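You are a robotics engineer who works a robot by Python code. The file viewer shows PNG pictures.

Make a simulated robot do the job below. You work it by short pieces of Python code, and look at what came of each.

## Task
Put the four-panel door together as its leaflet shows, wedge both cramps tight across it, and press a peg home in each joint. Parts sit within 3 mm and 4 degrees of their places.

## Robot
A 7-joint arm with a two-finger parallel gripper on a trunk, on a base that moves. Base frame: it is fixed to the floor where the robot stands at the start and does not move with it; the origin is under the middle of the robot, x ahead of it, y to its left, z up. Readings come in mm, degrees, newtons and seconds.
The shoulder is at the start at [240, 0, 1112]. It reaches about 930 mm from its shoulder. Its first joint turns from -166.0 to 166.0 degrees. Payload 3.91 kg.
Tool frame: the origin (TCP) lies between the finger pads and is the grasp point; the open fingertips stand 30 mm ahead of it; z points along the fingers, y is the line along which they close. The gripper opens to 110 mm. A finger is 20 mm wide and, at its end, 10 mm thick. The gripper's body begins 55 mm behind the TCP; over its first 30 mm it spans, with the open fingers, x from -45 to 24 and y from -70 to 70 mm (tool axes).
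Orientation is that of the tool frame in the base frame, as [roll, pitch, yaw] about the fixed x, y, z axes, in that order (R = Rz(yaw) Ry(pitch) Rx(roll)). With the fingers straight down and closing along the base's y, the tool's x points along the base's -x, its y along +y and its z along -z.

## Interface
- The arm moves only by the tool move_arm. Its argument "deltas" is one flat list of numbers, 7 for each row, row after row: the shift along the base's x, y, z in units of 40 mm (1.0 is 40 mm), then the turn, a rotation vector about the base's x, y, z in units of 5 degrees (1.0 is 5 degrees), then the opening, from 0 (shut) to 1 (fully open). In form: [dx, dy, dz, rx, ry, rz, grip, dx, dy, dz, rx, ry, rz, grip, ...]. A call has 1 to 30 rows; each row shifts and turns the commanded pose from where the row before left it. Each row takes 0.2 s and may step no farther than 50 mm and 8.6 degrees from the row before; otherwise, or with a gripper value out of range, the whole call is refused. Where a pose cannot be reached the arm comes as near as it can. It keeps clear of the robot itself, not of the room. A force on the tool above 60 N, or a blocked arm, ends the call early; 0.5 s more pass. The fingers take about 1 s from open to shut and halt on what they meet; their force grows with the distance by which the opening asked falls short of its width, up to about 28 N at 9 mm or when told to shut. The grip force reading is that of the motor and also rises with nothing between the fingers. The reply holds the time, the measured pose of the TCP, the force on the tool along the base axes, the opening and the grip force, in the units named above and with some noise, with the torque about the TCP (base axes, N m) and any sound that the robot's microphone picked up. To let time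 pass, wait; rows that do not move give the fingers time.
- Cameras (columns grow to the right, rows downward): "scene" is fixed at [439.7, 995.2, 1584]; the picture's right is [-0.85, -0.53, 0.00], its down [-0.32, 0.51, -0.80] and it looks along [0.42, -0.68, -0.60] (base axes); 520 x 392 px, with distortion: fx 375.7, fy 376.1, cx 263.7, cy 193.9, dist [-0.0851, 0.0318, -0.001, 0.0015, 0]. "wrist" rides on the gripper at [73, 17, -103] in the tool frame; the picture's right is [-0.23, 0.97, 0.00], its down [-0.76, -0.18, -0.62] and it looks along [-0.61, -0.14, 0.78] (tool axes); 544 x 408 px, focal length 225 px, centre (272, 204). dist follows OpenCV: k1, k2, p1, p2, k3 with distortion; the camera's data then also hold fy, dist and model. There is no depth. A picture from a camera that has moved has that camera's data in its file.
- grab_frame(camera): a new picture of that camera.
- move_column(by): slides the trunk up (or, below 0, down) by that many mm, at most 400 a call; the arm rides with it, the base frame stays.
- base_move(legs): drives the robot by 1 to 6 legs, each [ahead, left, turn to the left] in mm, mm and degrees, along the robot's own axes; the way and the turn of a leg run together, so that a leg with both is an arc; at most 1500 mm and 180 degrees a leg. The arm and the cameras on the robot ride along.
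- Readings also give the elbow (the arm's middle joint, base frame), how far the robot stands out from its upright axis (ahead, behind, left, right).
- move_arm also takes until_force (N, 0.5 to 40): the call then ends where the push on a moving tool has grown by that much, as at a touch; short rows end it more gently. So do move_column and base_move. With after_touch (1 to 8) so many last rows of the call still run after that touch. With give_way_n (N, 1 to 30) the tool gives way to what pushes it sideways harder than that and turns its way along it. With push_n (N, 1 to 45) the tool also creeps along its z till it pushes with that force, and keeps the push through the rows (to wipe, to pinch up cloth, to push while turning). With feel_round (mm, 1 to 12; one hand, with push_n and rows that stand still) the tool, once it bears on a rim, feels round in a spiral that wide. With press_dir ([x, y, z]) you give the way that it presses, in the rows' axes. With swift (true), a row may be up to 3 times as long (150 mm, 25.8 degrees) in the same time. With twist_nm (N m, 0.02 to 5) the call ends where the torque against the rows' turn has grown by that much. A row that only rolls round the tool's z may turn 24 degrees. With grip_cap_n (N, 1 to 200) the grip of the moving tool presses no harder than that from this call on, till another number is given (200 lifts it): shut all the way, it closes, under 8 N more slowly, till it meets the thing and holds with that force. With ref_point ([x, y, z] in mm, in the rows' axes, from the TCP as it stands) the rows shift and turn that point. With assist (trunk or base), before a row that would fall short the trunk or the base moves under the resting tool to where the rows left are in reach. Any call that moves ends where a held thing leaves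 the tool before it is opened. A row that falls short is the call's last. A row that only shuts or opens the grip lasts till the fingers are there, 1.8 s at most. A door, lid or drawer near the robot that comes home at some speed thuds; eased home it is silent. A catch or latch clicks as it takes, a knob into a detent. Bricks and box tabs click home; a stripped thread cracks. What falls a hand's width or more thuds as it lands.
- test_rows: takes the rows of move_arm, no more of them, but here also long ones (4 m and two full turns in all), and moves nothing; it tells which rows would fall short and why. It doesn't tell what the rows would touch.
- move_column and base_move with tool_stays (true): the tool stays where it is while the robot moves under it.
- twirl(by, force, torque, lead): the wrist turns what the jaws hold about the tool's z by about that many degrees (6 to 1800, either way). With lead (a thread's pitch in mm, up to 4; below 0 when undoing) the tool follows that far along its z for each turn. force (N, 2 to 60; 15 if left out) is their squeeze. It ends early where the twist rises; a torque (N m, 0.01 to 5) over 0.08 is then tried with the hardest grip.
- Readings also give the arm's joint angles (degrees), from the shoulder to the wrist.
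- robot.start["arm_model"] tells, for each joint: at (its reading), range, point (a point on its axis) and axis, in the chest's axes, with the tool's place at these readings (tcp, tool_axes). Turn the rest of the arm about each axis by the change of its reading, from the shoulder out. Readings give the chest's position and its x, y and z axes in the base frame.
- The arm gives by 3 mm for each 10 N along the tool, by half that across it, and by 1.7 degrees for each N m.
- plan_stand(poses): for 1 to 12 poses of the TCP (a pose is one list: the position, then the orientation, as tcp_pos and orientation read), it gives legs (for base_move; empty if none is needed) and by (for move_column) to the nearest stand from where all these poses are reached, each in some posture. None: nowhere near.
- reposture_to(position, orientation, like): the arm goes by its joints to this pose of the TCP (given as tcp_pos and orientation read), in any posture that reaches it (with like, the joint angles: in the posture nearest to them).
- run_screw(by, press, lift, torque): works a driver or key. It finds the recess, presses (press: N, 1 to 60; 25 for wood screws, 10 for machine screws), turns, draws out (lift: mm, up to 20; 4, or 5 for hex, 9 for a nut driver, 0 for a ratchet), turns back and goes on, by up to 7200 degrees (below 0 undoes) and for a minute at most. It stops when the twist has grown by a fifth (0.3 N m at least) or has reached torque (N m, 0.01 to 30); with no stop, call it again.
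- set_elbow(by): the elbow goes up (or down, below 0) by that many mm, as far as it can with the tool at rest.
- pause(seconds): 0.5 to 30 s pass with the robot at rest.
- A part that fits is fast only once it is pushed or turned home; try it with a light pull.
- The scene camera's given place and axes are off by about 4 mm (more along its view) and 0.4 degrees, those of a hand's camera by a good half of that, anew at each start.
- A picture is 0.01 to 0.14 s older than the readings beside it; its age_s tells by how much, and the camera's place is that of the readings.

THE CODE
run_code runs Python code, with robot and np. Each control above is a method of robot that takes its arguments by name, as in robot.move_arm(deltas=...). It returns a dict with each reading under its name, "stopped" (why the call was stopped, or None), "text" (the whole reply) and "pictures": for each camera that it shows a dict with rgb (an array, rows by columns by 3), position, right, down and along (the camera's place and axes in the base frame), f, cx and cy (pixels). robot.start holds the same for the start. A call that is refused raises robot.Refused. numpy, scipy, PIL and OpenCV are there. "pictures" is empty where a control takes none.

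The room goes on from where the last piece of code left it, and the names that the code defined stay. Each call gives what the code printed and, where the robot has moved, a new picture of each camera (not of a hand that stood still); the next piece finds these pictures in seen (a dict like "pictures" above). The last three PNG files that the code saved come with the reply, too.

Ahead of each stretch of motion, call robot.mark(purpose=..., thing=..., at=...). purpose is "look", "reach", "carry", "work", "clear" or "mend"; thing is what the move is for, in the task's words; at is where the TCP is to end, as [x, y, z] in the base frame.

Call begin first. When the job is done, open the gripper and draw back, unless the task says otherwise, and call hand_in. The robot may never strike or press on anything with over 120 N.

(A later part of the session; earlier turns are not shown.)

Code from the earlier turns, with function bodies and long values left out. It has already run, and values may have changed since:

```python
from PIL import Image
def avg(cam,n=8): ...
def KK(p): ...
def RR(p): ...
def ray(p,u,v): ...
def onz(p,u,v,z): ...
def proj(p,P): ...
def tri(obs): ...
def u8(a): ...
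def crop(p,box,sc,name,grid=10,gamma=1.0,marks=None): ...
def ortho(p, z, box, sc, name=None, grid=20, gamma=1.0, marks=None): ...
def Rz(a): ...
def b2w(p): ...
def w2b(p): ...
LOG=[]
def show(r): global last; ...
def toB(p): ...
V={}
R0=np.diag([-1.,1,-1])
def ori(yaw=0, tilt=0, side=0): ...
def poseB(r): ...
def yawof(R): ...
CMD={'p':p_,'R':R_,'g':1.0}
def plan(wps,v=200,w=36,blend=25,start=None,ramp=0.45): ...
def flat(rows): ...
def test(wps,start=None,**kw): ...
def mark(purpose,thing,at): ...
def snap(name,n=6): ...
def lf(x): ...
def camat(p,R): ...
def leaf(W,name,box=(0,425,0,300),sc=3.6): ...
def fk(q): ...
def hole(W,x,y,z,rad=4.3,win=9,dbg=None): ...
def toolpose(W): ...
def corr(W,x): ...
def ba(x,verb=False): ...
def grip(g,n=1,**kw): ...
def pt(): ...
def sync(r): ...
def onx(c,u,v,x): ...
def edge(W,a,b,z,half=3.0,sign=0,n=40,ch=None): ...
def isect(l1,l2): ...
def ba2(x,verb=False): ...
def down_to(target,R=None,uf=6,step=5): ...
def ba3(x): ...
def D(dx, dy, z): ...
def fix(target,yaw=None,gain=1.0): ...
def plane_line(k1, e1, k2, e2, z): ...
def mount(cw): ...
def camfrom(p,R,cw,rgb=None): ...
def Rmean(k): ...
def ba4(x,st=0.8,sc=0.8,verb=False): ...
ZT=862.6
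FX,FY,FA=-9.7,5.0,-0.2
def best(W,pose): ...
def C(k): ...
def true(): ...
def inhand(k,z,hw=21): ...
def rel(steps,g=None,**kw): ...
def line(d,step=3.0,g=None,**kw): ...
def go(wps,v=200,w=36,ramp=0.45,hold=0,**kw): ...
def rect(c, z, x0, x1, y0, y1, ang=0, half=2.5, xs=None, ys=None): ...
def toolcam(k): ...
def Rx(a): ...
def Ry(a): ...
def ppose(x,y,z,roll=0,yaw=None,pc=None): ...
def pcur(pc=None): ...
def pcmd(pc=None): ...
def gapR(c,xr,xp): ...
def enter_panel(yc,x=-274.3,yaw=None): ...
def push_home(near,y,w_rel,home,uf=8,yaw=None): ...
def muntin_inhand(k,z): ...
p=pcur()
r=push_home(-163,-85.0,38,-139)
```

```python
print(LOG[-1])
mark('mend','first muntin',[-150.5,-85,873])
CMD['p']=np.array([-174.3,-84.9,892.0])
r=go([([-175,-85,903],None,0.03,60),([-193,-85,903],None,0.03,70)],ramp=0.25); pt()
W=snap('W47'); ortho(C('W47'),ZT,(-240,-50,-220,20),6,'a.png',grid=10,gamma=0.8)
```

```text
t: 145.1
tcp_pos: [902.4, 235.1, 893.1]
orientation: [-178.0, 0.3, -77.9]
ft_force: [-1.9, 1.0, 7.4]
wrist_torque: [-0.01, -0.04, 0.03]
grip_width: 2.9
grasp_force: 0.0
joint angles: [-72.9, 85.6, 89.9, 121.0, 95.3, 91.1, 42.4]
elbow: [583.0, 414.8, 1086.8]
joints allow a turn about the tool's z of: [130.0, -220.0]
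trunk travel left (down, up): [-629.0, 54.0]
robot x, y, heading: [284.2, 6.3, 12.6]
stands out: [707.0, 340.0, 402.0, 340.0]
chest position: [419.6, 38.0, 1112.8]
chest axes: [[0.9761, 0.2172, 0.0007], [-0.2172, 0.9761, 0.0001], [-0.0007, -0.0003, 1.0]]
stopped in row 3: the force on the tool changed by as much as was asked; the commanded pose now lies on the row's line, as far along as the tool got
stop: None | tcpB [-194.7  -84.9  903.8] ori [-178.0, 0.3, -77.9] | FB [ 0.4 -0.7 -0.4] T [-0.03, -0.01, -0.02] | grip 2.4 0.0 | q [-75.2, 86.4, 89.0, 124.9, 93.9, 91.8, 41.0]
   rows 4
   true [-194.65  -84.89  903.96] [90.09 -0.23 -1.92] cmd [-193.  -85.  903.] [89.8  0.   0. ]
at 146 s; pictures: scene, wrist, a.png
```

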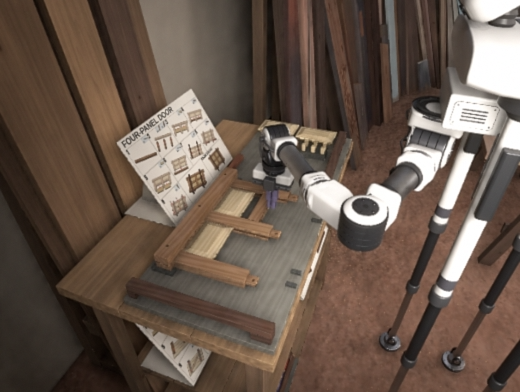

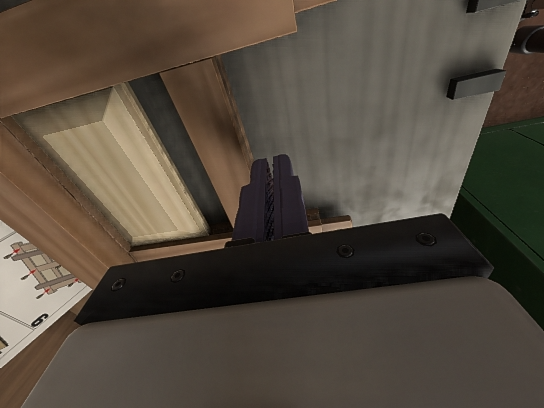

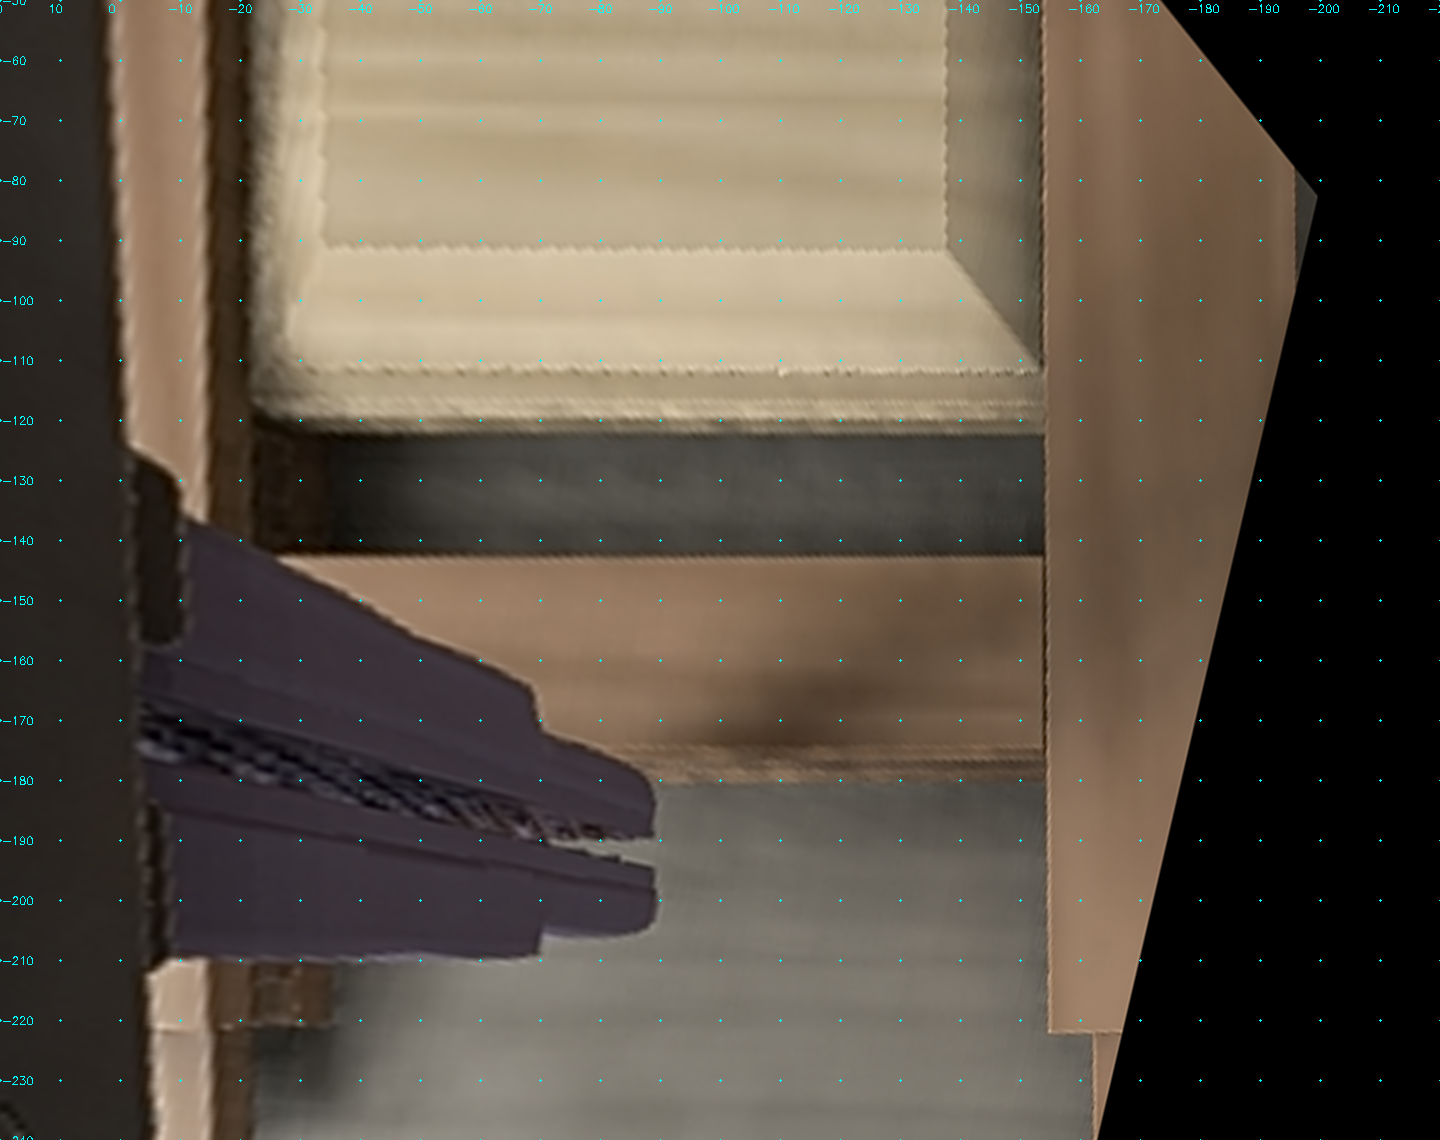

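```python
p,R=true(); CMD['R']=Rz(89.8)@Rx(-1.95)@R0; CMD['p']=p.copy()
r=go([([-192,-85,873],ori(90+FA),0.03,25)],ramp=0.2,until_force=6); p,_=pt()
mark('work','first muntin',[-150.5,-85,873])
if not r['stopped']:
    r=rel([(5,0,np.clip(873-p[2],-2,2))]+[(5,0,0)]*8,until_force=8); p,_=pt(); print('edge at',p[0]+11.6)
W=snap('W48'); ortho(C('W48'),ZT,(-200,-10,-220,20),6,'a.png',grid=10,gamma=0.8)
```

```text
stop: None | tcpB [-190.7  -84.8  872.7] ori [-179.8, 0.2, -78.0] | FB [-0.6  0.  -0.1] T [0.01, 0.0, 0.04] | grip 2.4 0.1 | q [-74.0, 84.7, 92.9, 122.5, 96.2, 90.5, 41.9]
   rows 8
   true [-190.22  -84.88  872.72] [89.98 -0.18 -0.15] cmd [-192.  -85.  873.] [89.8  0.   0. ]
stop: stopped in row 9: the force on the tool changed by as much as was asked; the commanded pose now lies on the row's line, as far along as the tool got | tcpB [-149.4  -84.8  871.4] ori [179.5, 0.1, -78.0] | FB [-2.8 -0.2  0.5] T [-0.03, 0.07, 0.02] | grip 2.1 0.0 | q [-68.8, 84.5, 92.0, 114.4, 95.6, 90.9, 44.9]
   true [-149.94  -84.53  871.65] [89.99 -0.07  0.51] cmd [-149.94  -85.    873.28] [89.8  0.   0. ]
edge at -138.33845678347237
at 151 s; pictures: scene, wrist, a.png
```

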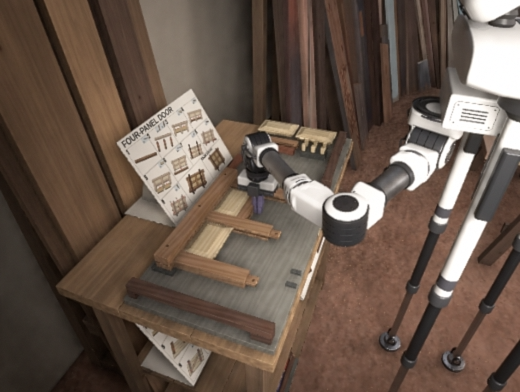

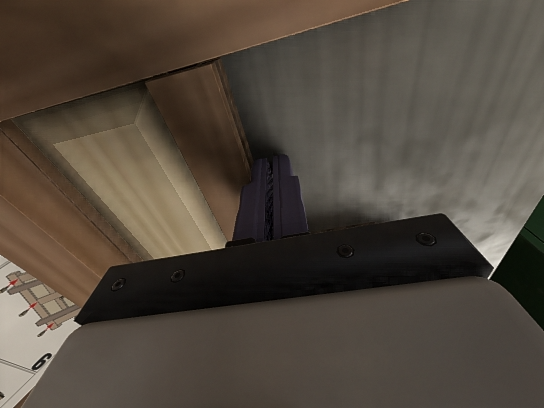

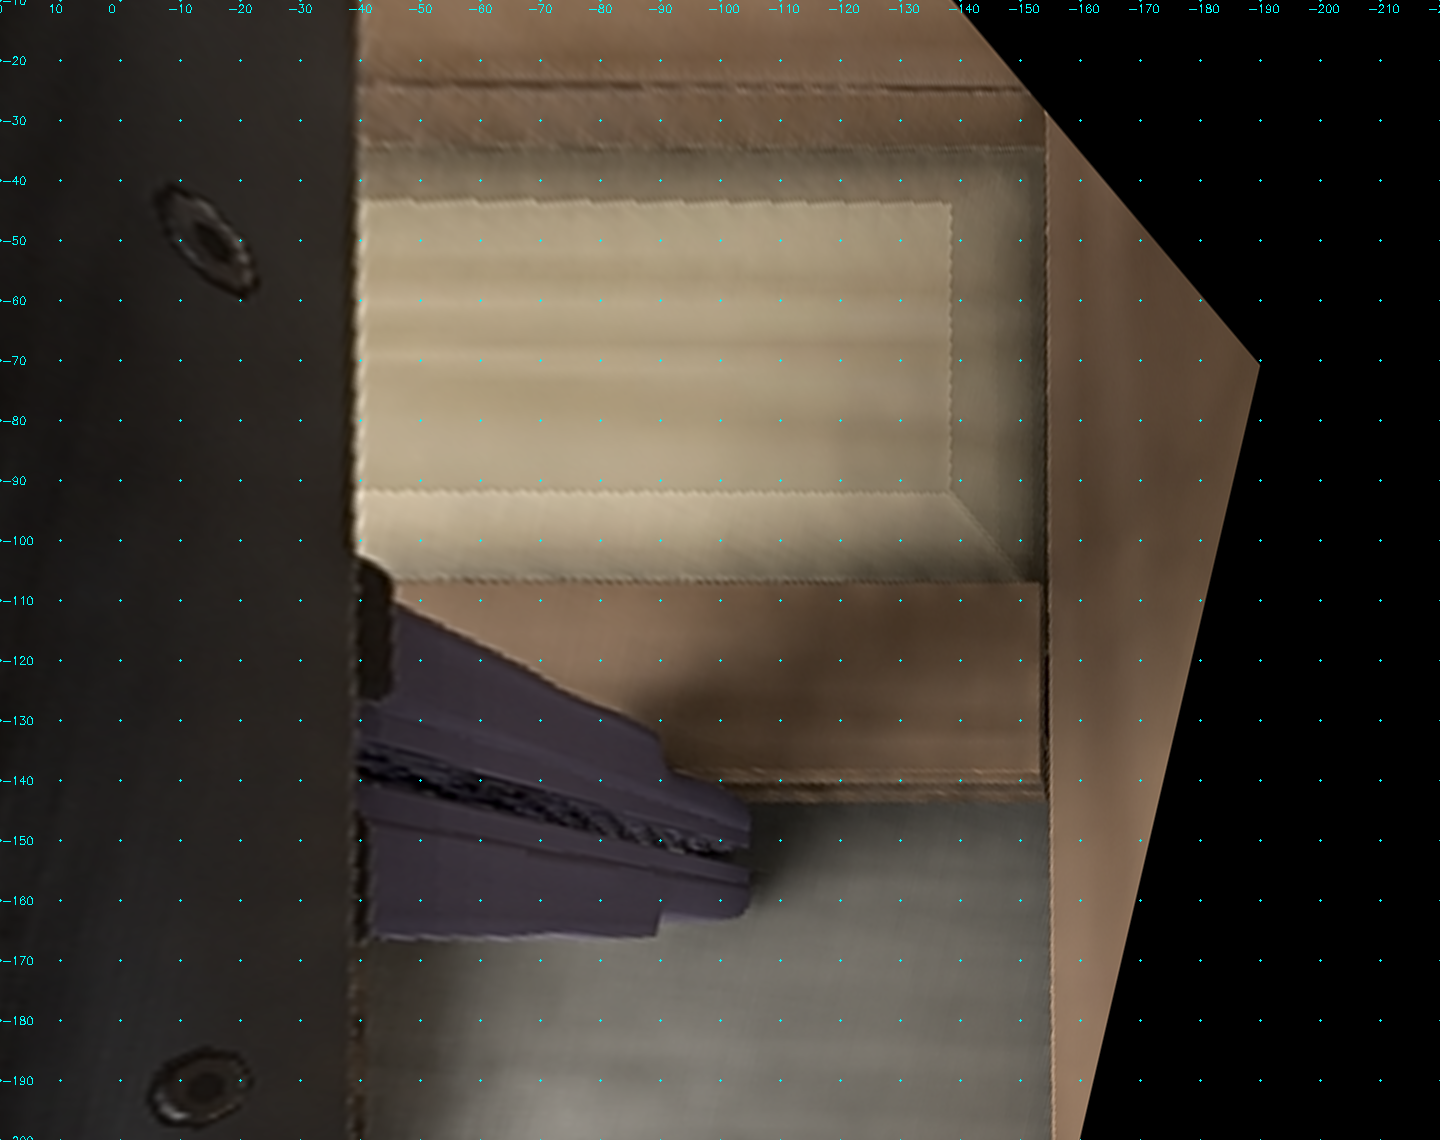

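```python
mark('reach','second muntin',[-88.7,-507.3,872])
wp=[([-156,-85,886],None,0.05,90),([-152,-115,924],ori(100),0.15),([-94,-470,930],ori(177),0.39),([-88.7,-507,915],ori(180),0.39,140),([-88.7,-507.3,902],None,0.39,90)]
t=test(wp,v=220,w=40)
if 'every row' in t['text']:
    r=go(wp,v=220,w=40); pt()
    W=snap('W49'); ortho(C('W49'),ZT,(-180,20,-610,-410),6,'a.png',grid=10,gamma=0.8)
    c=C('W49')
    l=edge(c,(-28,-491.3),(-150,-491.3),ZT); r_=edge(c,(-28,-523.3),(-150,-523.3),ZT); f=edge(c,(-20.8,-495),(-20.8,-520),ZT,half=2); n=edge(c,(-157,-495),(-157,-520),ZT)
    Cn=np.array([isect(f,l),isect(f,r_),isect(n,r_),isect(n,l)]); ctr=Cn.mean(0); print(Cn.round(2),ctr,np.linalg.norm(Cn[0]+Cn[1]-Cn[2]-Cn[3])/2,np.linalg.norm(Cn[0]+Cn[3]-Cn[2]-Cn[1])/2)
```

```text
17 rows: every row is in reach
stop: None | tcpB [ -89.2 -506.9  900.3] ori [179.6, 0.3, 12.4] | FB [-0.5 -0.5  0.3] T [-0.01, 0.0, -0.02] | grip 42.5 0.1 | q [-6.1, 88.4, 88.6, 80.0, 91.5, 90.8, -73.7]
   rows 17
   true [ -88.9  -506.78  900.82] [-179.66   -0.22    0.48] cmd [ -88.7 -507.3  902. ] [180.   0.   0.]
[[ -20.69 -490.38]
 [ -20.72 -521.97]
 [-156.28 -521.7 ]
 [-156.71 -489.92]] [ -88.59997609 -505.99245681] 135.79379142068112 31.686211157020004
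at 155 s; pictures: scene, wrist, a.png
```

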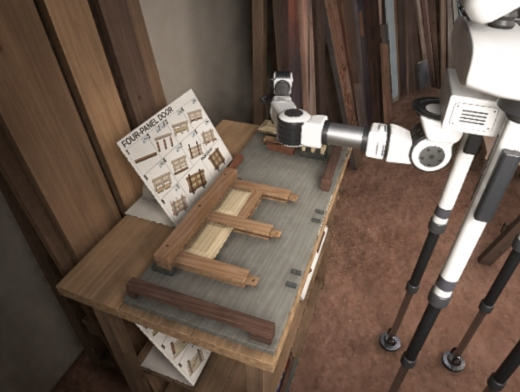

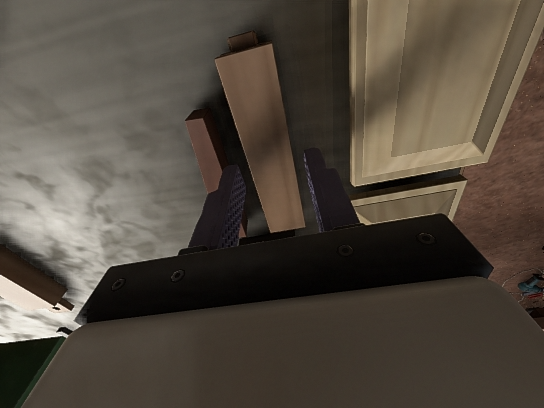

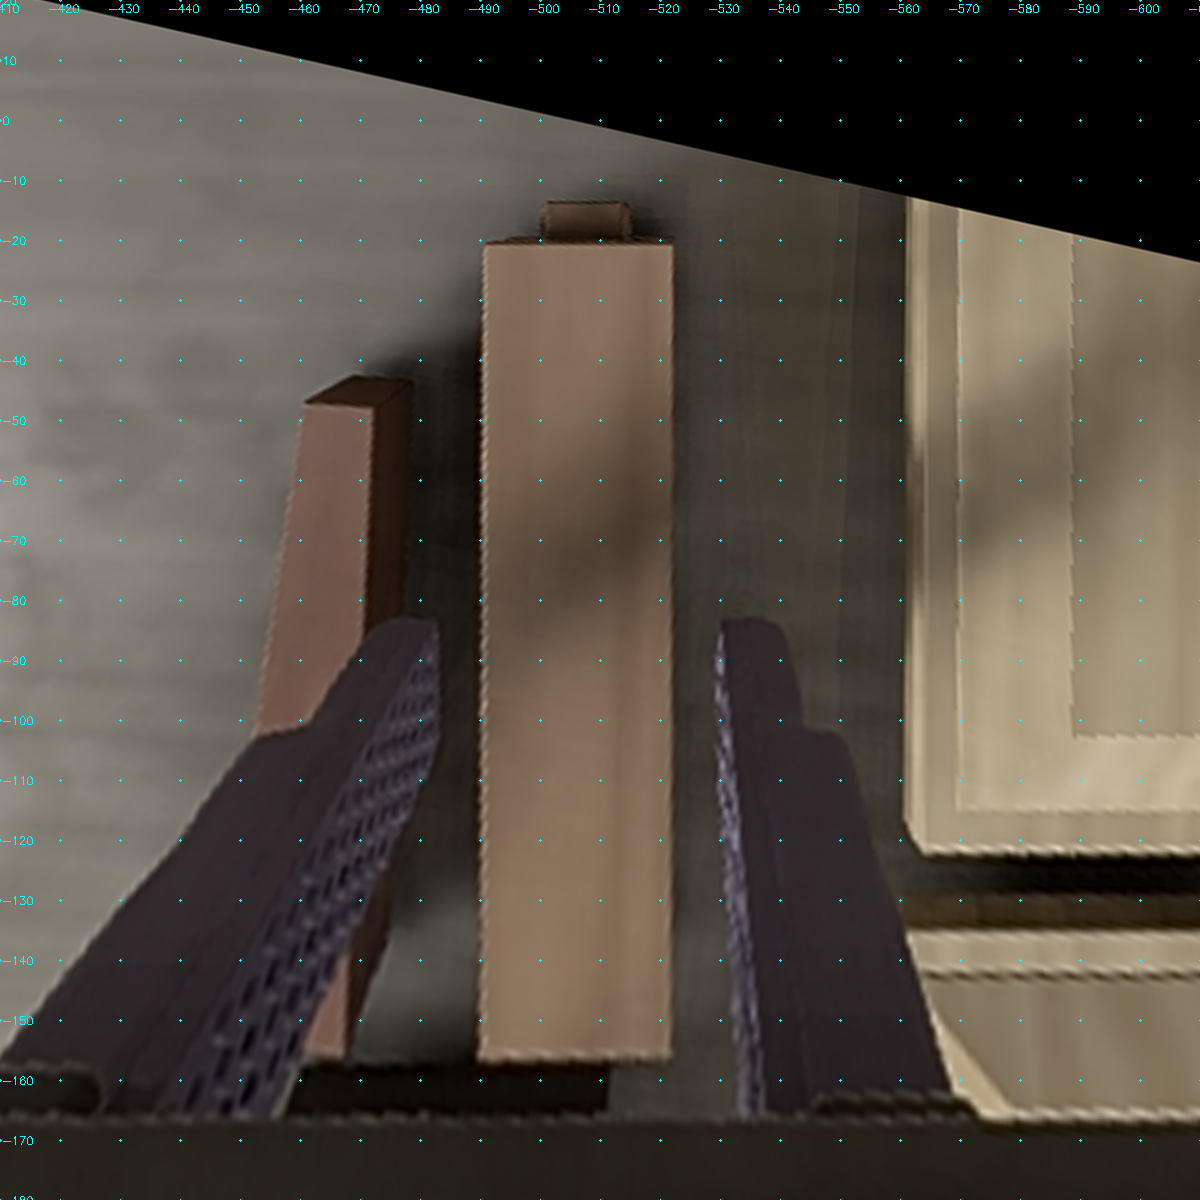

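```python
def resync():
    p,R=true(); CMD['p']=p.copy(); CMD['R']=R
def down_to(target,R=None,uf=6):
    resync(); print('   d',(np.array(target)-CMD['p']).round(2))
    return go([(np.array(target,float),R,None,25)],ramp=0.2,until_force=uf)
r=down_to([ctr[0],ctr[1],872],ori(179.85,0.15)); pt()
if not r['stopped']:
    r=grip(0.0); pg,Rg=pt(); W=snap('W50'); z_,ex=muntin_inhand('W50',pg[2]-ZT)
    PC=np.array([ex-68.3,0,pg[2]-ZT+12]); print(PC)
    mark('carry','second muntin',[-264,95,872])
    pA,RA=ppose(-264,95.8,857,0)
    wp=[([-89,-506,915],None,0,110),([-120,-440,928],ori(170),0),(pA+[10,-70,42],Rz(6)@RA,0),(pA+[0,-2,18],RA,0,170),(pA,None,0,80)]
    t=test(wp,v=230,w=40)
    if 'every row' in t['text']:
        r=go(wp,v=230,w=40); pt(); print(pcur()); W=snap('W51')
        ortho(C('W51'),854.6,(-300,-190,-5,105),12,'a.png',grid=5,gamma=0.8)
```

```text
d [  0.3    0.79 -28.82]
stop: None | tcpB [ -88.6 -506.9  870.3] ori [179.9, 0.0, 12.0] | FB [ 0.1  0.2 -1.1] T [0.02, 0.0, 0.01] | grip 42.5 0.1 | q [-6.0, 86.3, 90.8, 79.8, 93.4, 88.6, -73.4]
   rows 7
   true [ -89.64 -507.16  869.89] [179.99  -0.08   0.1 ] cmd [ -88.6  -505.99  872.  ] [179.85  -0.15   0.  ]
stop: None | tcpB [ -88.3 -507.3  870.3] ori [-179.7, 0.3, 11.8] | FB [ 0.8 -0.6 -0.4] T [0.0, 0.01, 0.0] | grip 31.4 28.3 | q [-5.6, 86.4, 90.9, 79.4, 93.3, 88.9, -73.0]
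   true [ -89.   -507.48  871.09] [179.77  -0.25  -0.31] cmd [ -88.6  -505.99  872.  ] [179.85  -0.15   0.  ]
z 8.56 end [[68.27, -13.0], [68.31, 13.0]] ctr y -0.04 ang -0.11
[-0.0071994   0.         20.48560223]
20 rows: every row is in reach
stop: None | tcpB [-265.    94.5  876. ] ori [-179.9, 0.1, -78.1] | FB [-0.2 -0.1 -1.1] T [-0.02, 0.05, 0.0] | grip 31.4 28.2 | q [-99.7, 84.6, 91.7, 119.8, 95.7, 91.2, 70.5]
   rows 20
   true [-264.66   94.46  877.4 ] [89.93 -0.09 -0.03] cmd [-264.     95.79  877.49] [89.8  0.   0. ]
[-264.65209979   94.50181832  856.91756783]
at 162 s; pictures: scene, wrist, a.png
```

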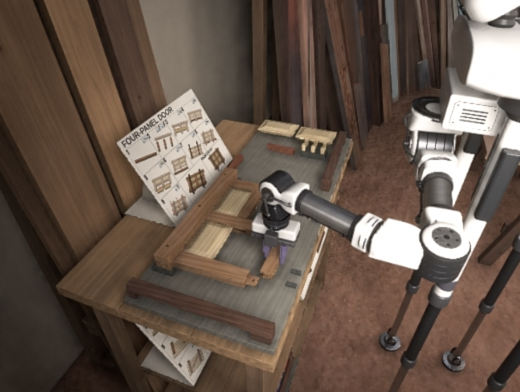

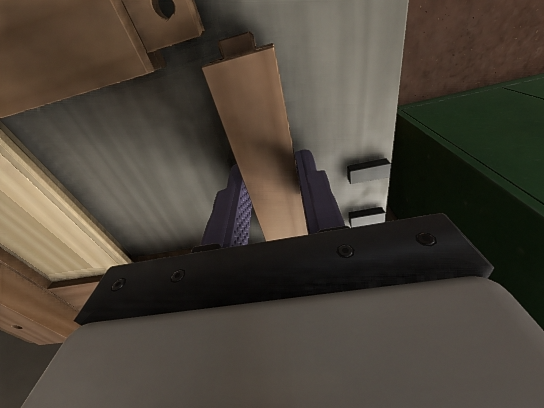

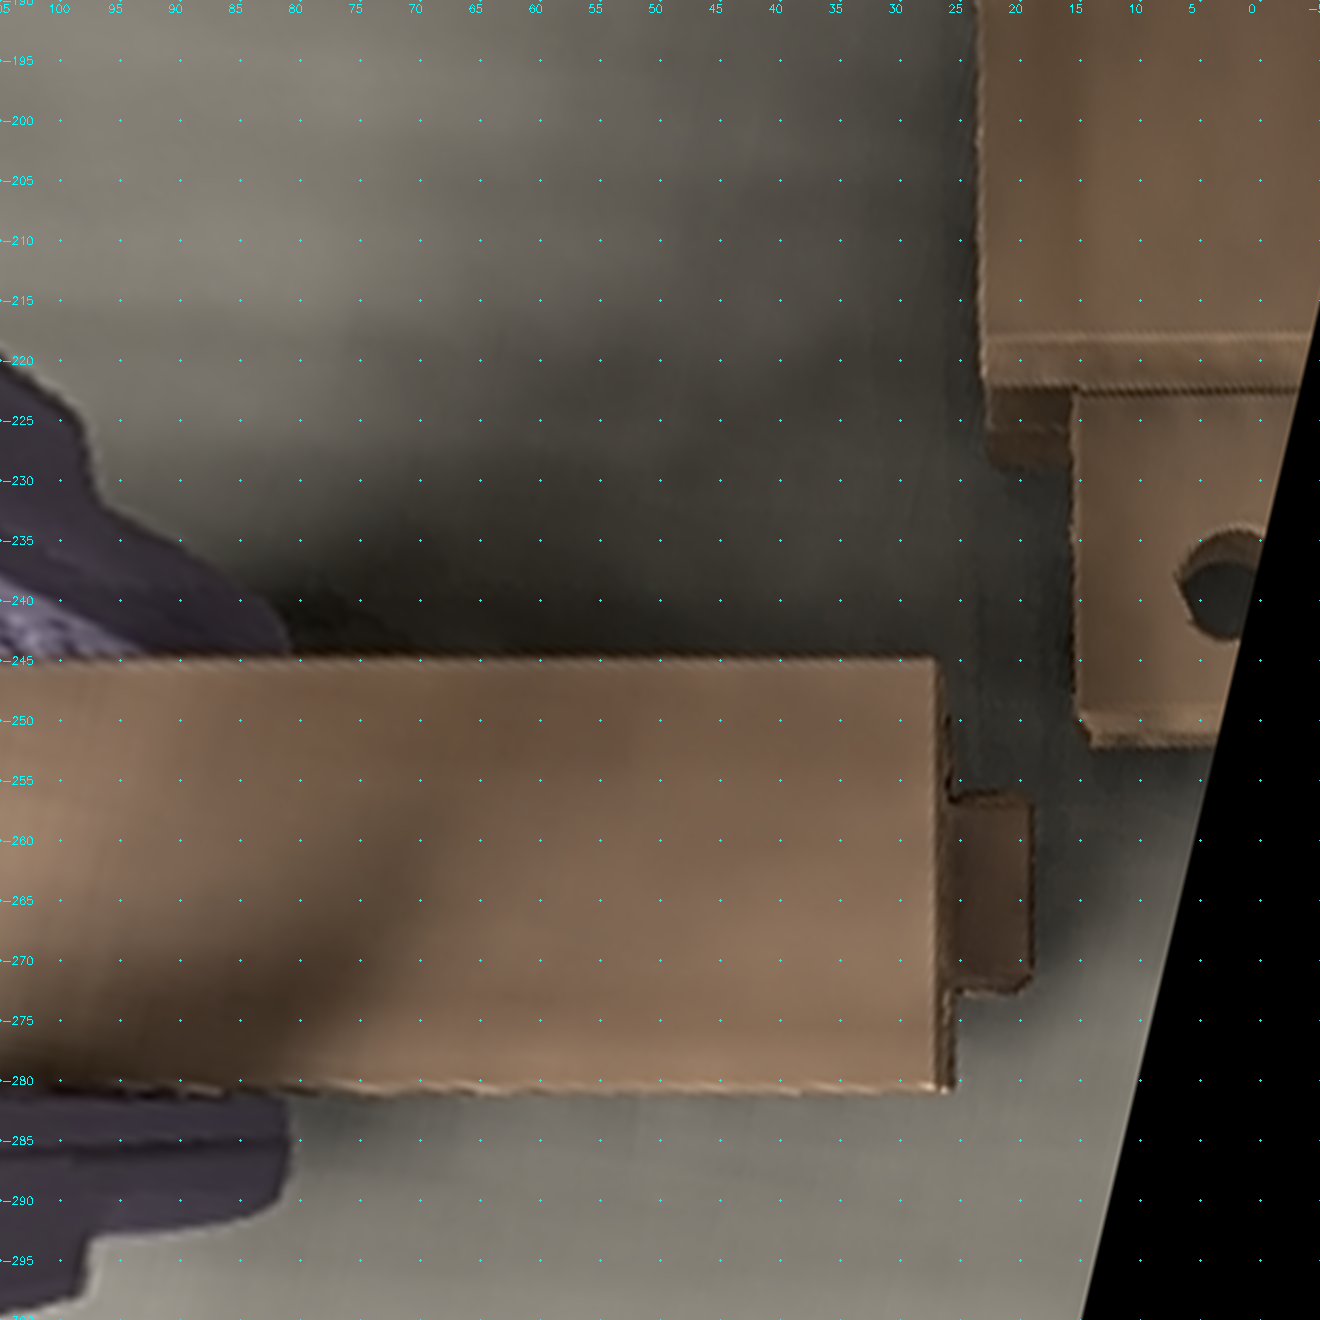

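```python
o=[ortho(C(k),ZT,(-345,-20,-20,200),2.5,None,grid=20,gamma=0.7) for k in ('W38','W51')]
Image.fromarray(np.hstack(o)).save('a.png')
for k in ('W37','W38','W51'):
    c=C(k); print(k,'mid',np.round(edge(c,(-150,25),(-212,25),ZT,half=3.5)[:2],2).tolist(),'left',np.round(edge(c,(-40,164),(-100,164),ZT,half=3)[:2],2).tolist(),c['position'].round(1))
for k in ('W43','W44','W47','W48'):
    c=C(k); print(k,'right',np.round(edge(c,(-150,-154.5),(-212,-154.5),ZT,half=3)[:2],2).tolist())
ortho(C('W51'),846.5,(-350,-300,90,180),12,'b.png',grid=5,gamma=0.8)
```

```text
W37 mid [[-150.0, 26.27], [-212.0, 26.61]] left [[-40.0, 164.26], [-100.0, 164.31]] [-292.2   22.   999.7]
W38 mid [[-150.0, 26.08], [-212.0, 26.47]] left [[-40.0, 164.6], [-100.0, 164.88]] [-291.2   19.3  979.6]
W51 mid [[-150.0, 23.75], [-212.0, 23.25]] left [[-40.0, 164.07], [-100.0, 164.43]] [-281.8   18.5  981.3]
W43 right [[-150.0, -154.23], [-212.0, -154.23]]
W44 right [[-150.0, -154.47], [-212.0, -154.43]]
W47 right [[-150.0, -154.35], [-212.0, -154.49]]
W48 right [[-150.0, -154.9], [-212.0, -155.29]]
at 162 s; pictures: a.png, b.png
```

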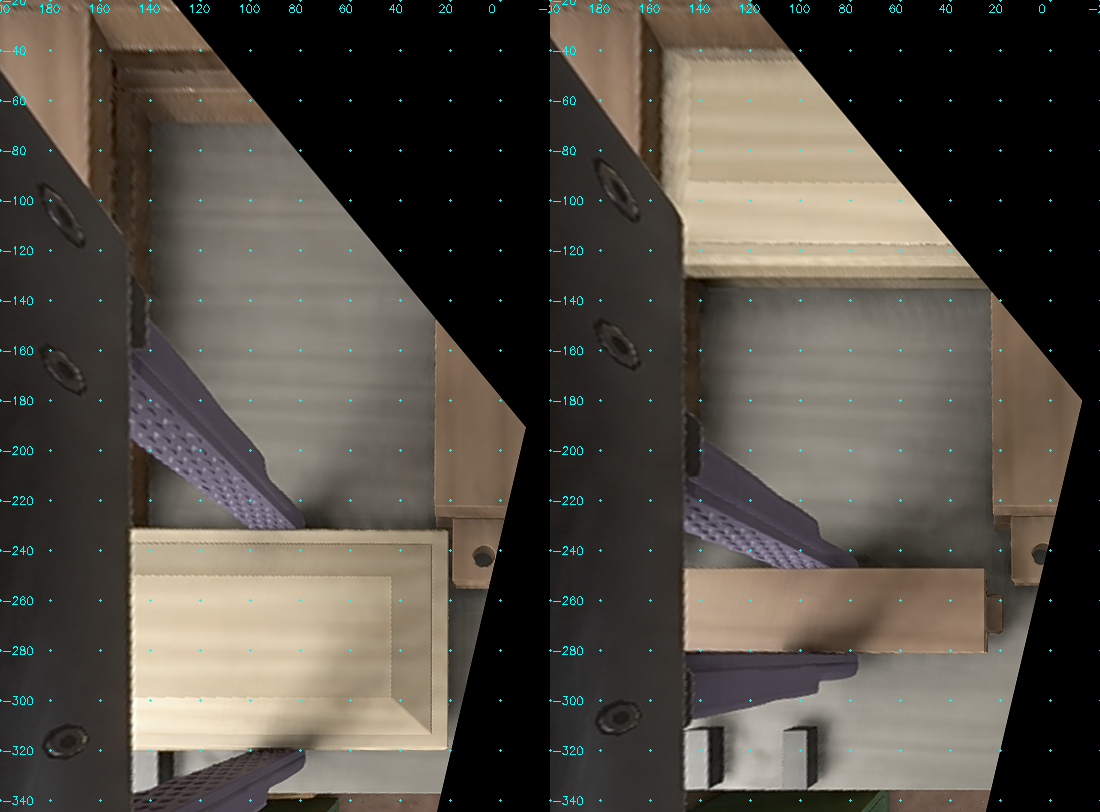

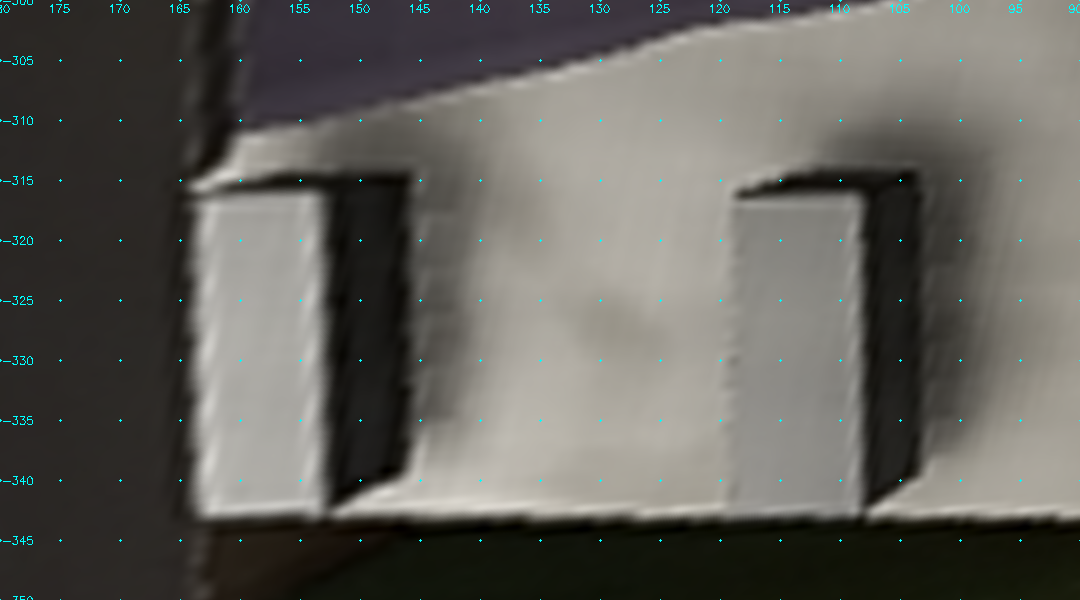

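```python
r=line([0,0,-9],step=2.2,until_force=2.0); pt(); print(pcur())
mark('work','second muntin',[-147,94.5,871])
r=rel([(4,0,0.2)]+[(5,0,0)]*9,until_force=8); pt()
if not r['stopped'] and np.linalg.norm(r['ft_force'])<6:
    p=pcur(); r=go([(CMD['p']+[-147-p[0],94.6-p[1],0],None,None)],v=80,ramp=0.4); pt(); print(pcur())
W=snap('W52'); p=pcur(); ortho(C('W52'),ZT,(p[0]-80,p[0]+110,-40,200),6,'a.png',grid=10,gamma=0.8)
```

```text
stop: stopped in row 5: the force on the tool changed by as much as was asked; the commanded pose now lies on the row's line, as far along as the tool got | tcpB [-263.8   94.   871.6] ori [-179.9, 0.2, -78.1] | FB [ 0.2 -0.2  0.8] T [-0.04, -0.02, 0.02] | grip 31.4 28.2 | q [-99.7, 84.2, 92.4, 119.7, 96.4, 90.7, 70.4]
   true [-263.43   93.79  871.42] [89.91 -0.17 -0.13] cmd [-264.     95.79  871.42] [89.8  0.   0. ]
[-263.38799374   93.85868225  850.93352774]
stop: stopped in row 10: the force on the tool changed by as much as was asked; the commanded pose now lies on the row's line, as far along as the tool got | tcpB [-228.8   94.4  871.3] ori [179.8, -0.1, -78.5] | FB [-0.3 -0.3 -0.8] T [-0.03, 0.03, 0.0] | grip 31.4 28.2 | q [-93.8, 84.6, 91.9, 114.0, 95.5, 90.7, 70.8]
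   true [-229.28   94.55  871.55] [89.54  0.1   0.25] cmd [-229.28   95.79  871.62] [89.8  0.   0. ]
at 166 s; pictures: scene, wrist, a.png
```

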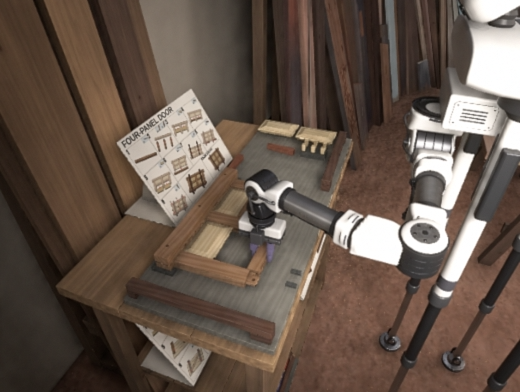

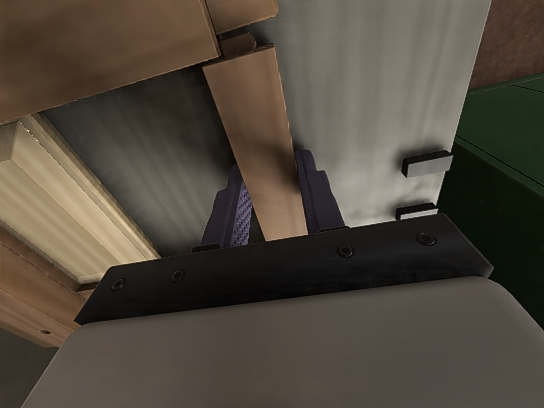

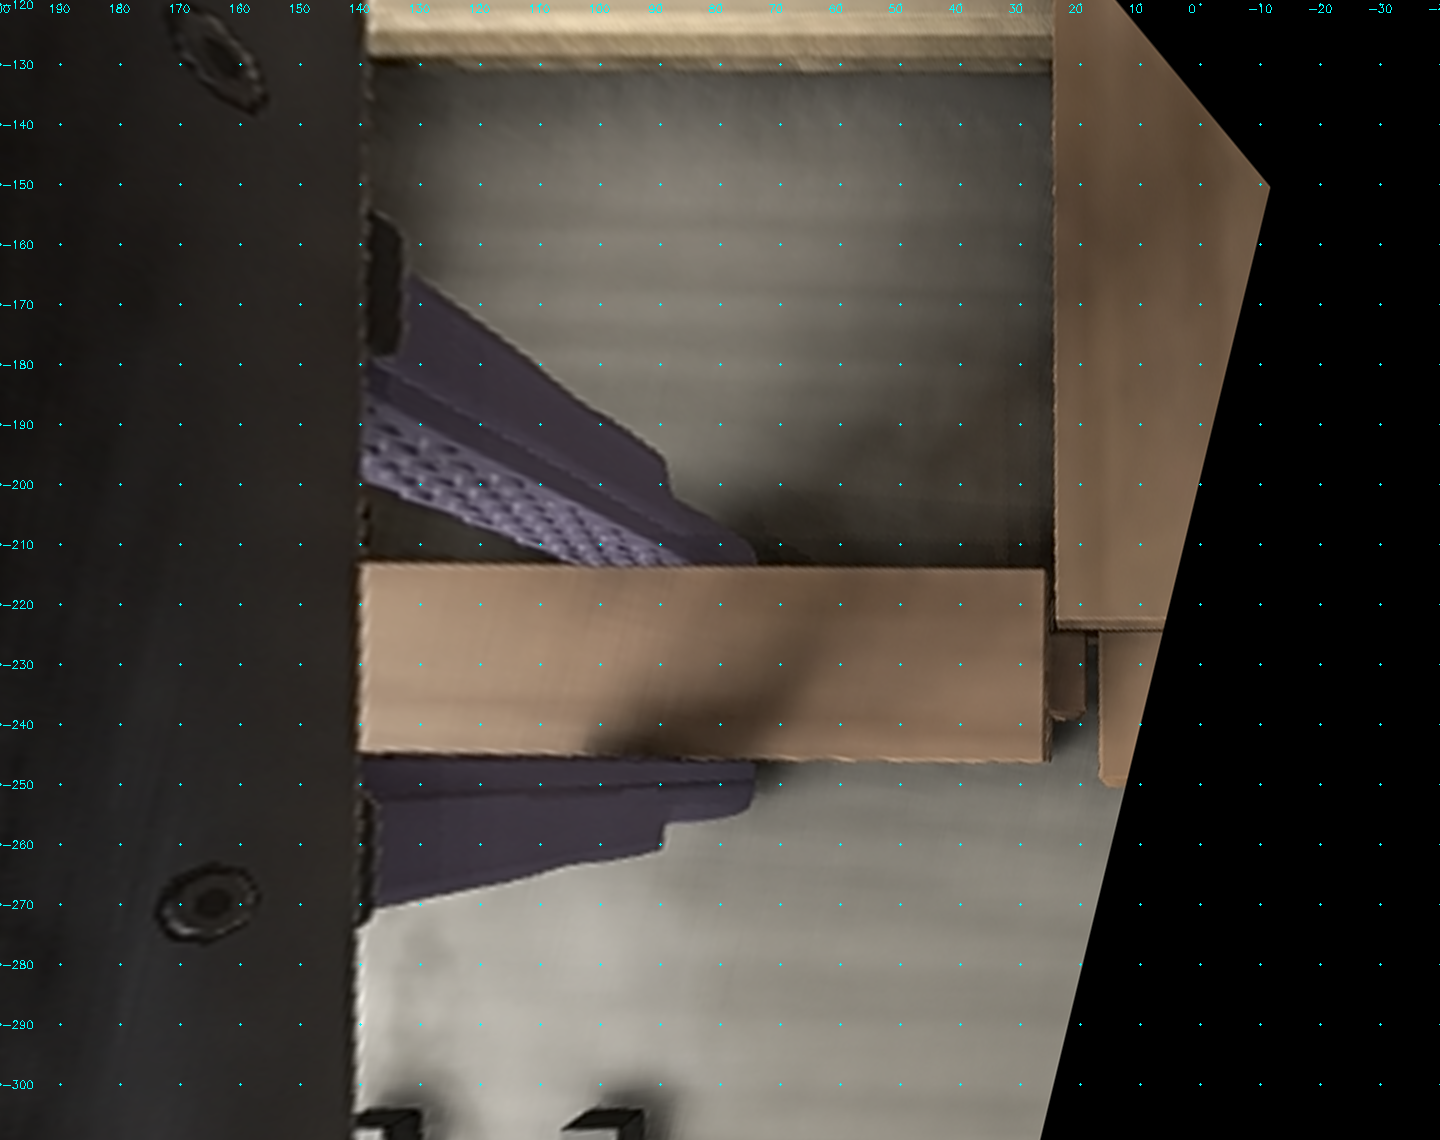

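```python
for k in ('W50','W51','W52','W42','W45'):
    tc=toolcam(k); z=8.5
    a=edge(tc,(62,-16),(18,-16),z,half=1.5); b=edge(tc,(62,16),(18,16),z,half=1.5)
    a2=edge(tc,(-15,-16),(-35,-16),z,half=1.5); b2=edge(tc,(-25,16),(-38,16),z,half=1.5); e=edge(tc,(68.5,-13),(68.5,13),z,half=3.5)
    print(k,'w62',round(b[0][1]-a[0][1],2),'w18',round(b[1][1]-a[1][1],2),'a',round(a[0][1],2),round(a[1][1],2),'a2',np.round([a2[0][1],a2[1][1]],2),'b',round(b[0][1],2),round(b[1][1],2),'end',round((e[0][0]+e[1][0])/2,2))
crop(V['W52'],(170,0,310,100),10,'a.png',grid=0,gamma=0.6)
```

```text
W50 w62 31.84 w18 32.11 a -16.01 -16.02 a2 [-15.92 -15.92] b 15.82 16.09 end 68.3
W51 w62 32.16 w18 31.79 a -15.71 -15.67 a2 [-15.63 -15.31] b 16.44 16.11 end 68.31
W52 w62 32.12 w18 31.98 a -15.51 -15.64 a2 [-15.65 -15.72] b 16.61 16.34 end 68.88
W42 w62 31.48 w18 31.78 a -15.63 -15.62 a2 [-15.52 -15.46] b 15.85 16.16 end 69.92
W45 w62 31.71 w18 31.83 a -14.63 -15.11 a2 [-15.44 -15.66] b 17.08 16.72 end 70.99
at 166 s; pictures: a.png
```

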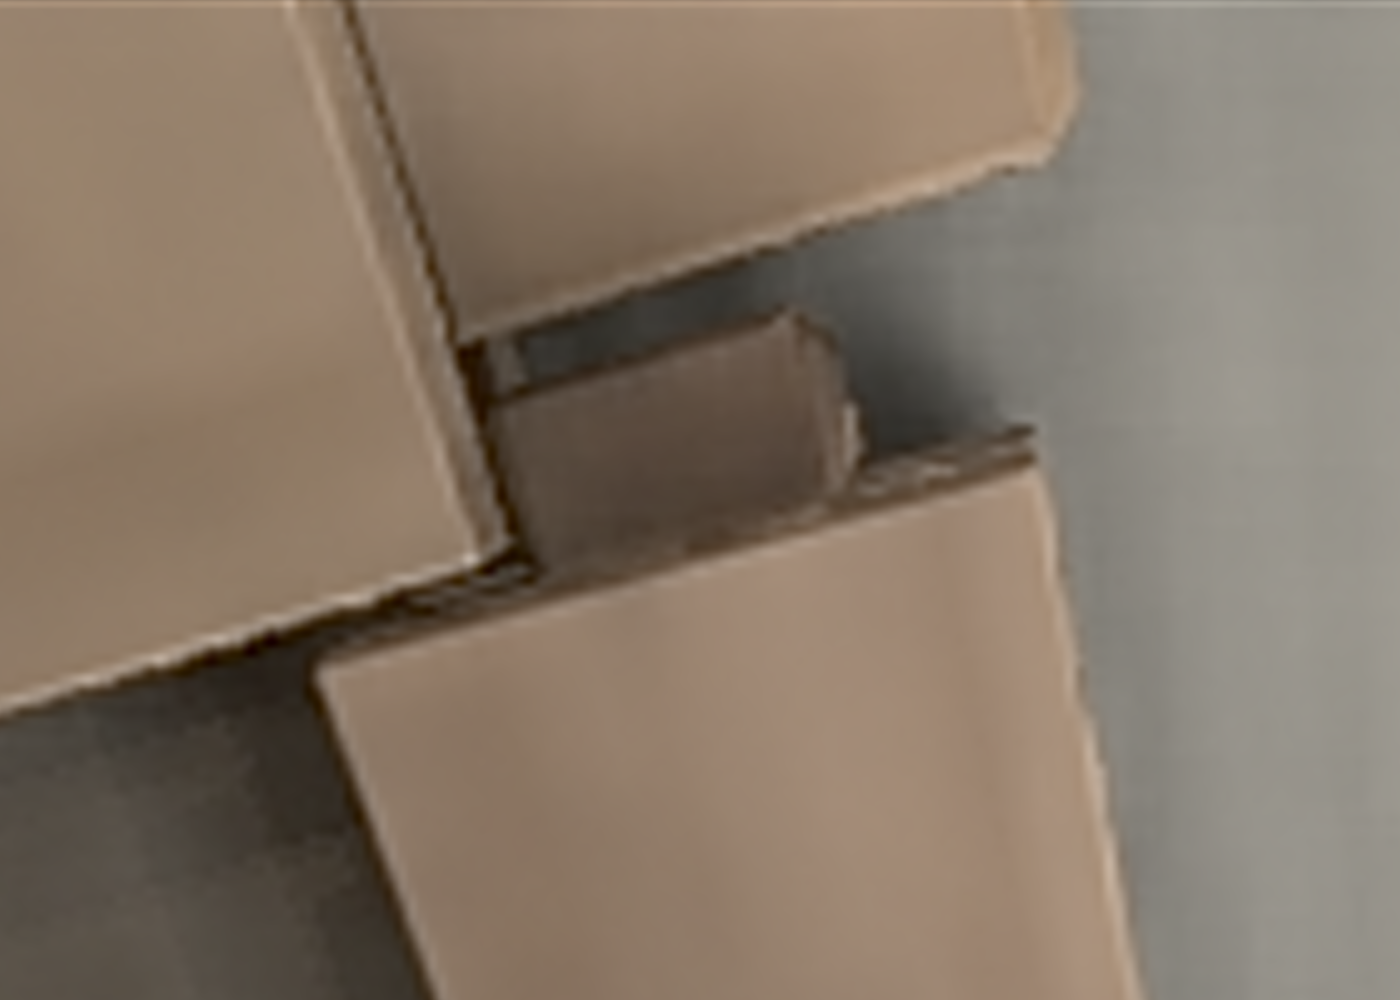

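```python
resync()
r=go([(CMD['p']+[-1.5,0,-0.9],Rz(0.4)@Rx(0.6)@CMD['R'],None,10)],ramp=0.2); pt()
r=rel([(4,0,0)]*5,until_force=8); pt()
if not r['stopped'] and np.linalg.norm(r['ft_force'])<6:
    p=pcur(); r=go([(CMD['p']+[-147-p[0],94.6-p[1],0],None,None)],v=80,ramp=0.4); pt(); print(pcur())
W=snap('W53'); p=pcur(); ortho(C('W53'),ZT,(p[0]-80,p[0]+110,-40,200),6,'a.png',grid=10,gamma=0.8)
```

```text
stop: None | tcpB [-229.4   93.9  872.4] ori [-179.9, 0.6, -78.1] | FB [ 0.6 -0.3 -1.2] T [0.0, -0.01, 0.0] | grip 31.4 28.3 | q [-94.0, 84.7, 92.1, 114.5, 96.3, 90.4, 70.0]
   rows 2
   true [-229.11   94.35  871.76] [90.01 -0.5  -0.06] cmd [-230.78   94.55  870.65] [89.94 -0.5   0.26]
stop: None | tcpB [-208.8   95.   870.9] ori [-180.0, 0.3, -78.0] | FB [0.7 0.6 0.4] T [-0.06, 0.03, -0.01] | grip 31.4 27.9 | q [-90.8, 84.7, 91.9, 110.8, 95.9, 90.2, 70.5]
   true [-208.47   95.35  871.11] [89.98 -0.27  0.01] cmd [-210.78   94.55  870.65] [89.94 -0.5   0.26]
stop: None | tcpB [-148.2   93.7  871.8] ori [-180.0, 0.4, -77.9] | FB [-0.2 -0.6 -2.1] T [-0.07, -0.01, 0.03] | grip 31.4 27.9 | q [-81.3, 85.2, 91.2, 100.2, 95.3, 89.7, 71.6]
   rows 6
   true [-148.42   93.65  871.78] [90.05 -0.35  0.05] cmd [-149.31   93.7   870.65] [89.94 -0.5   0.26]
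[-148.43437543   93.78264738  851.29396417]
at 170 s; pictures: scene, wrist, a.png
```

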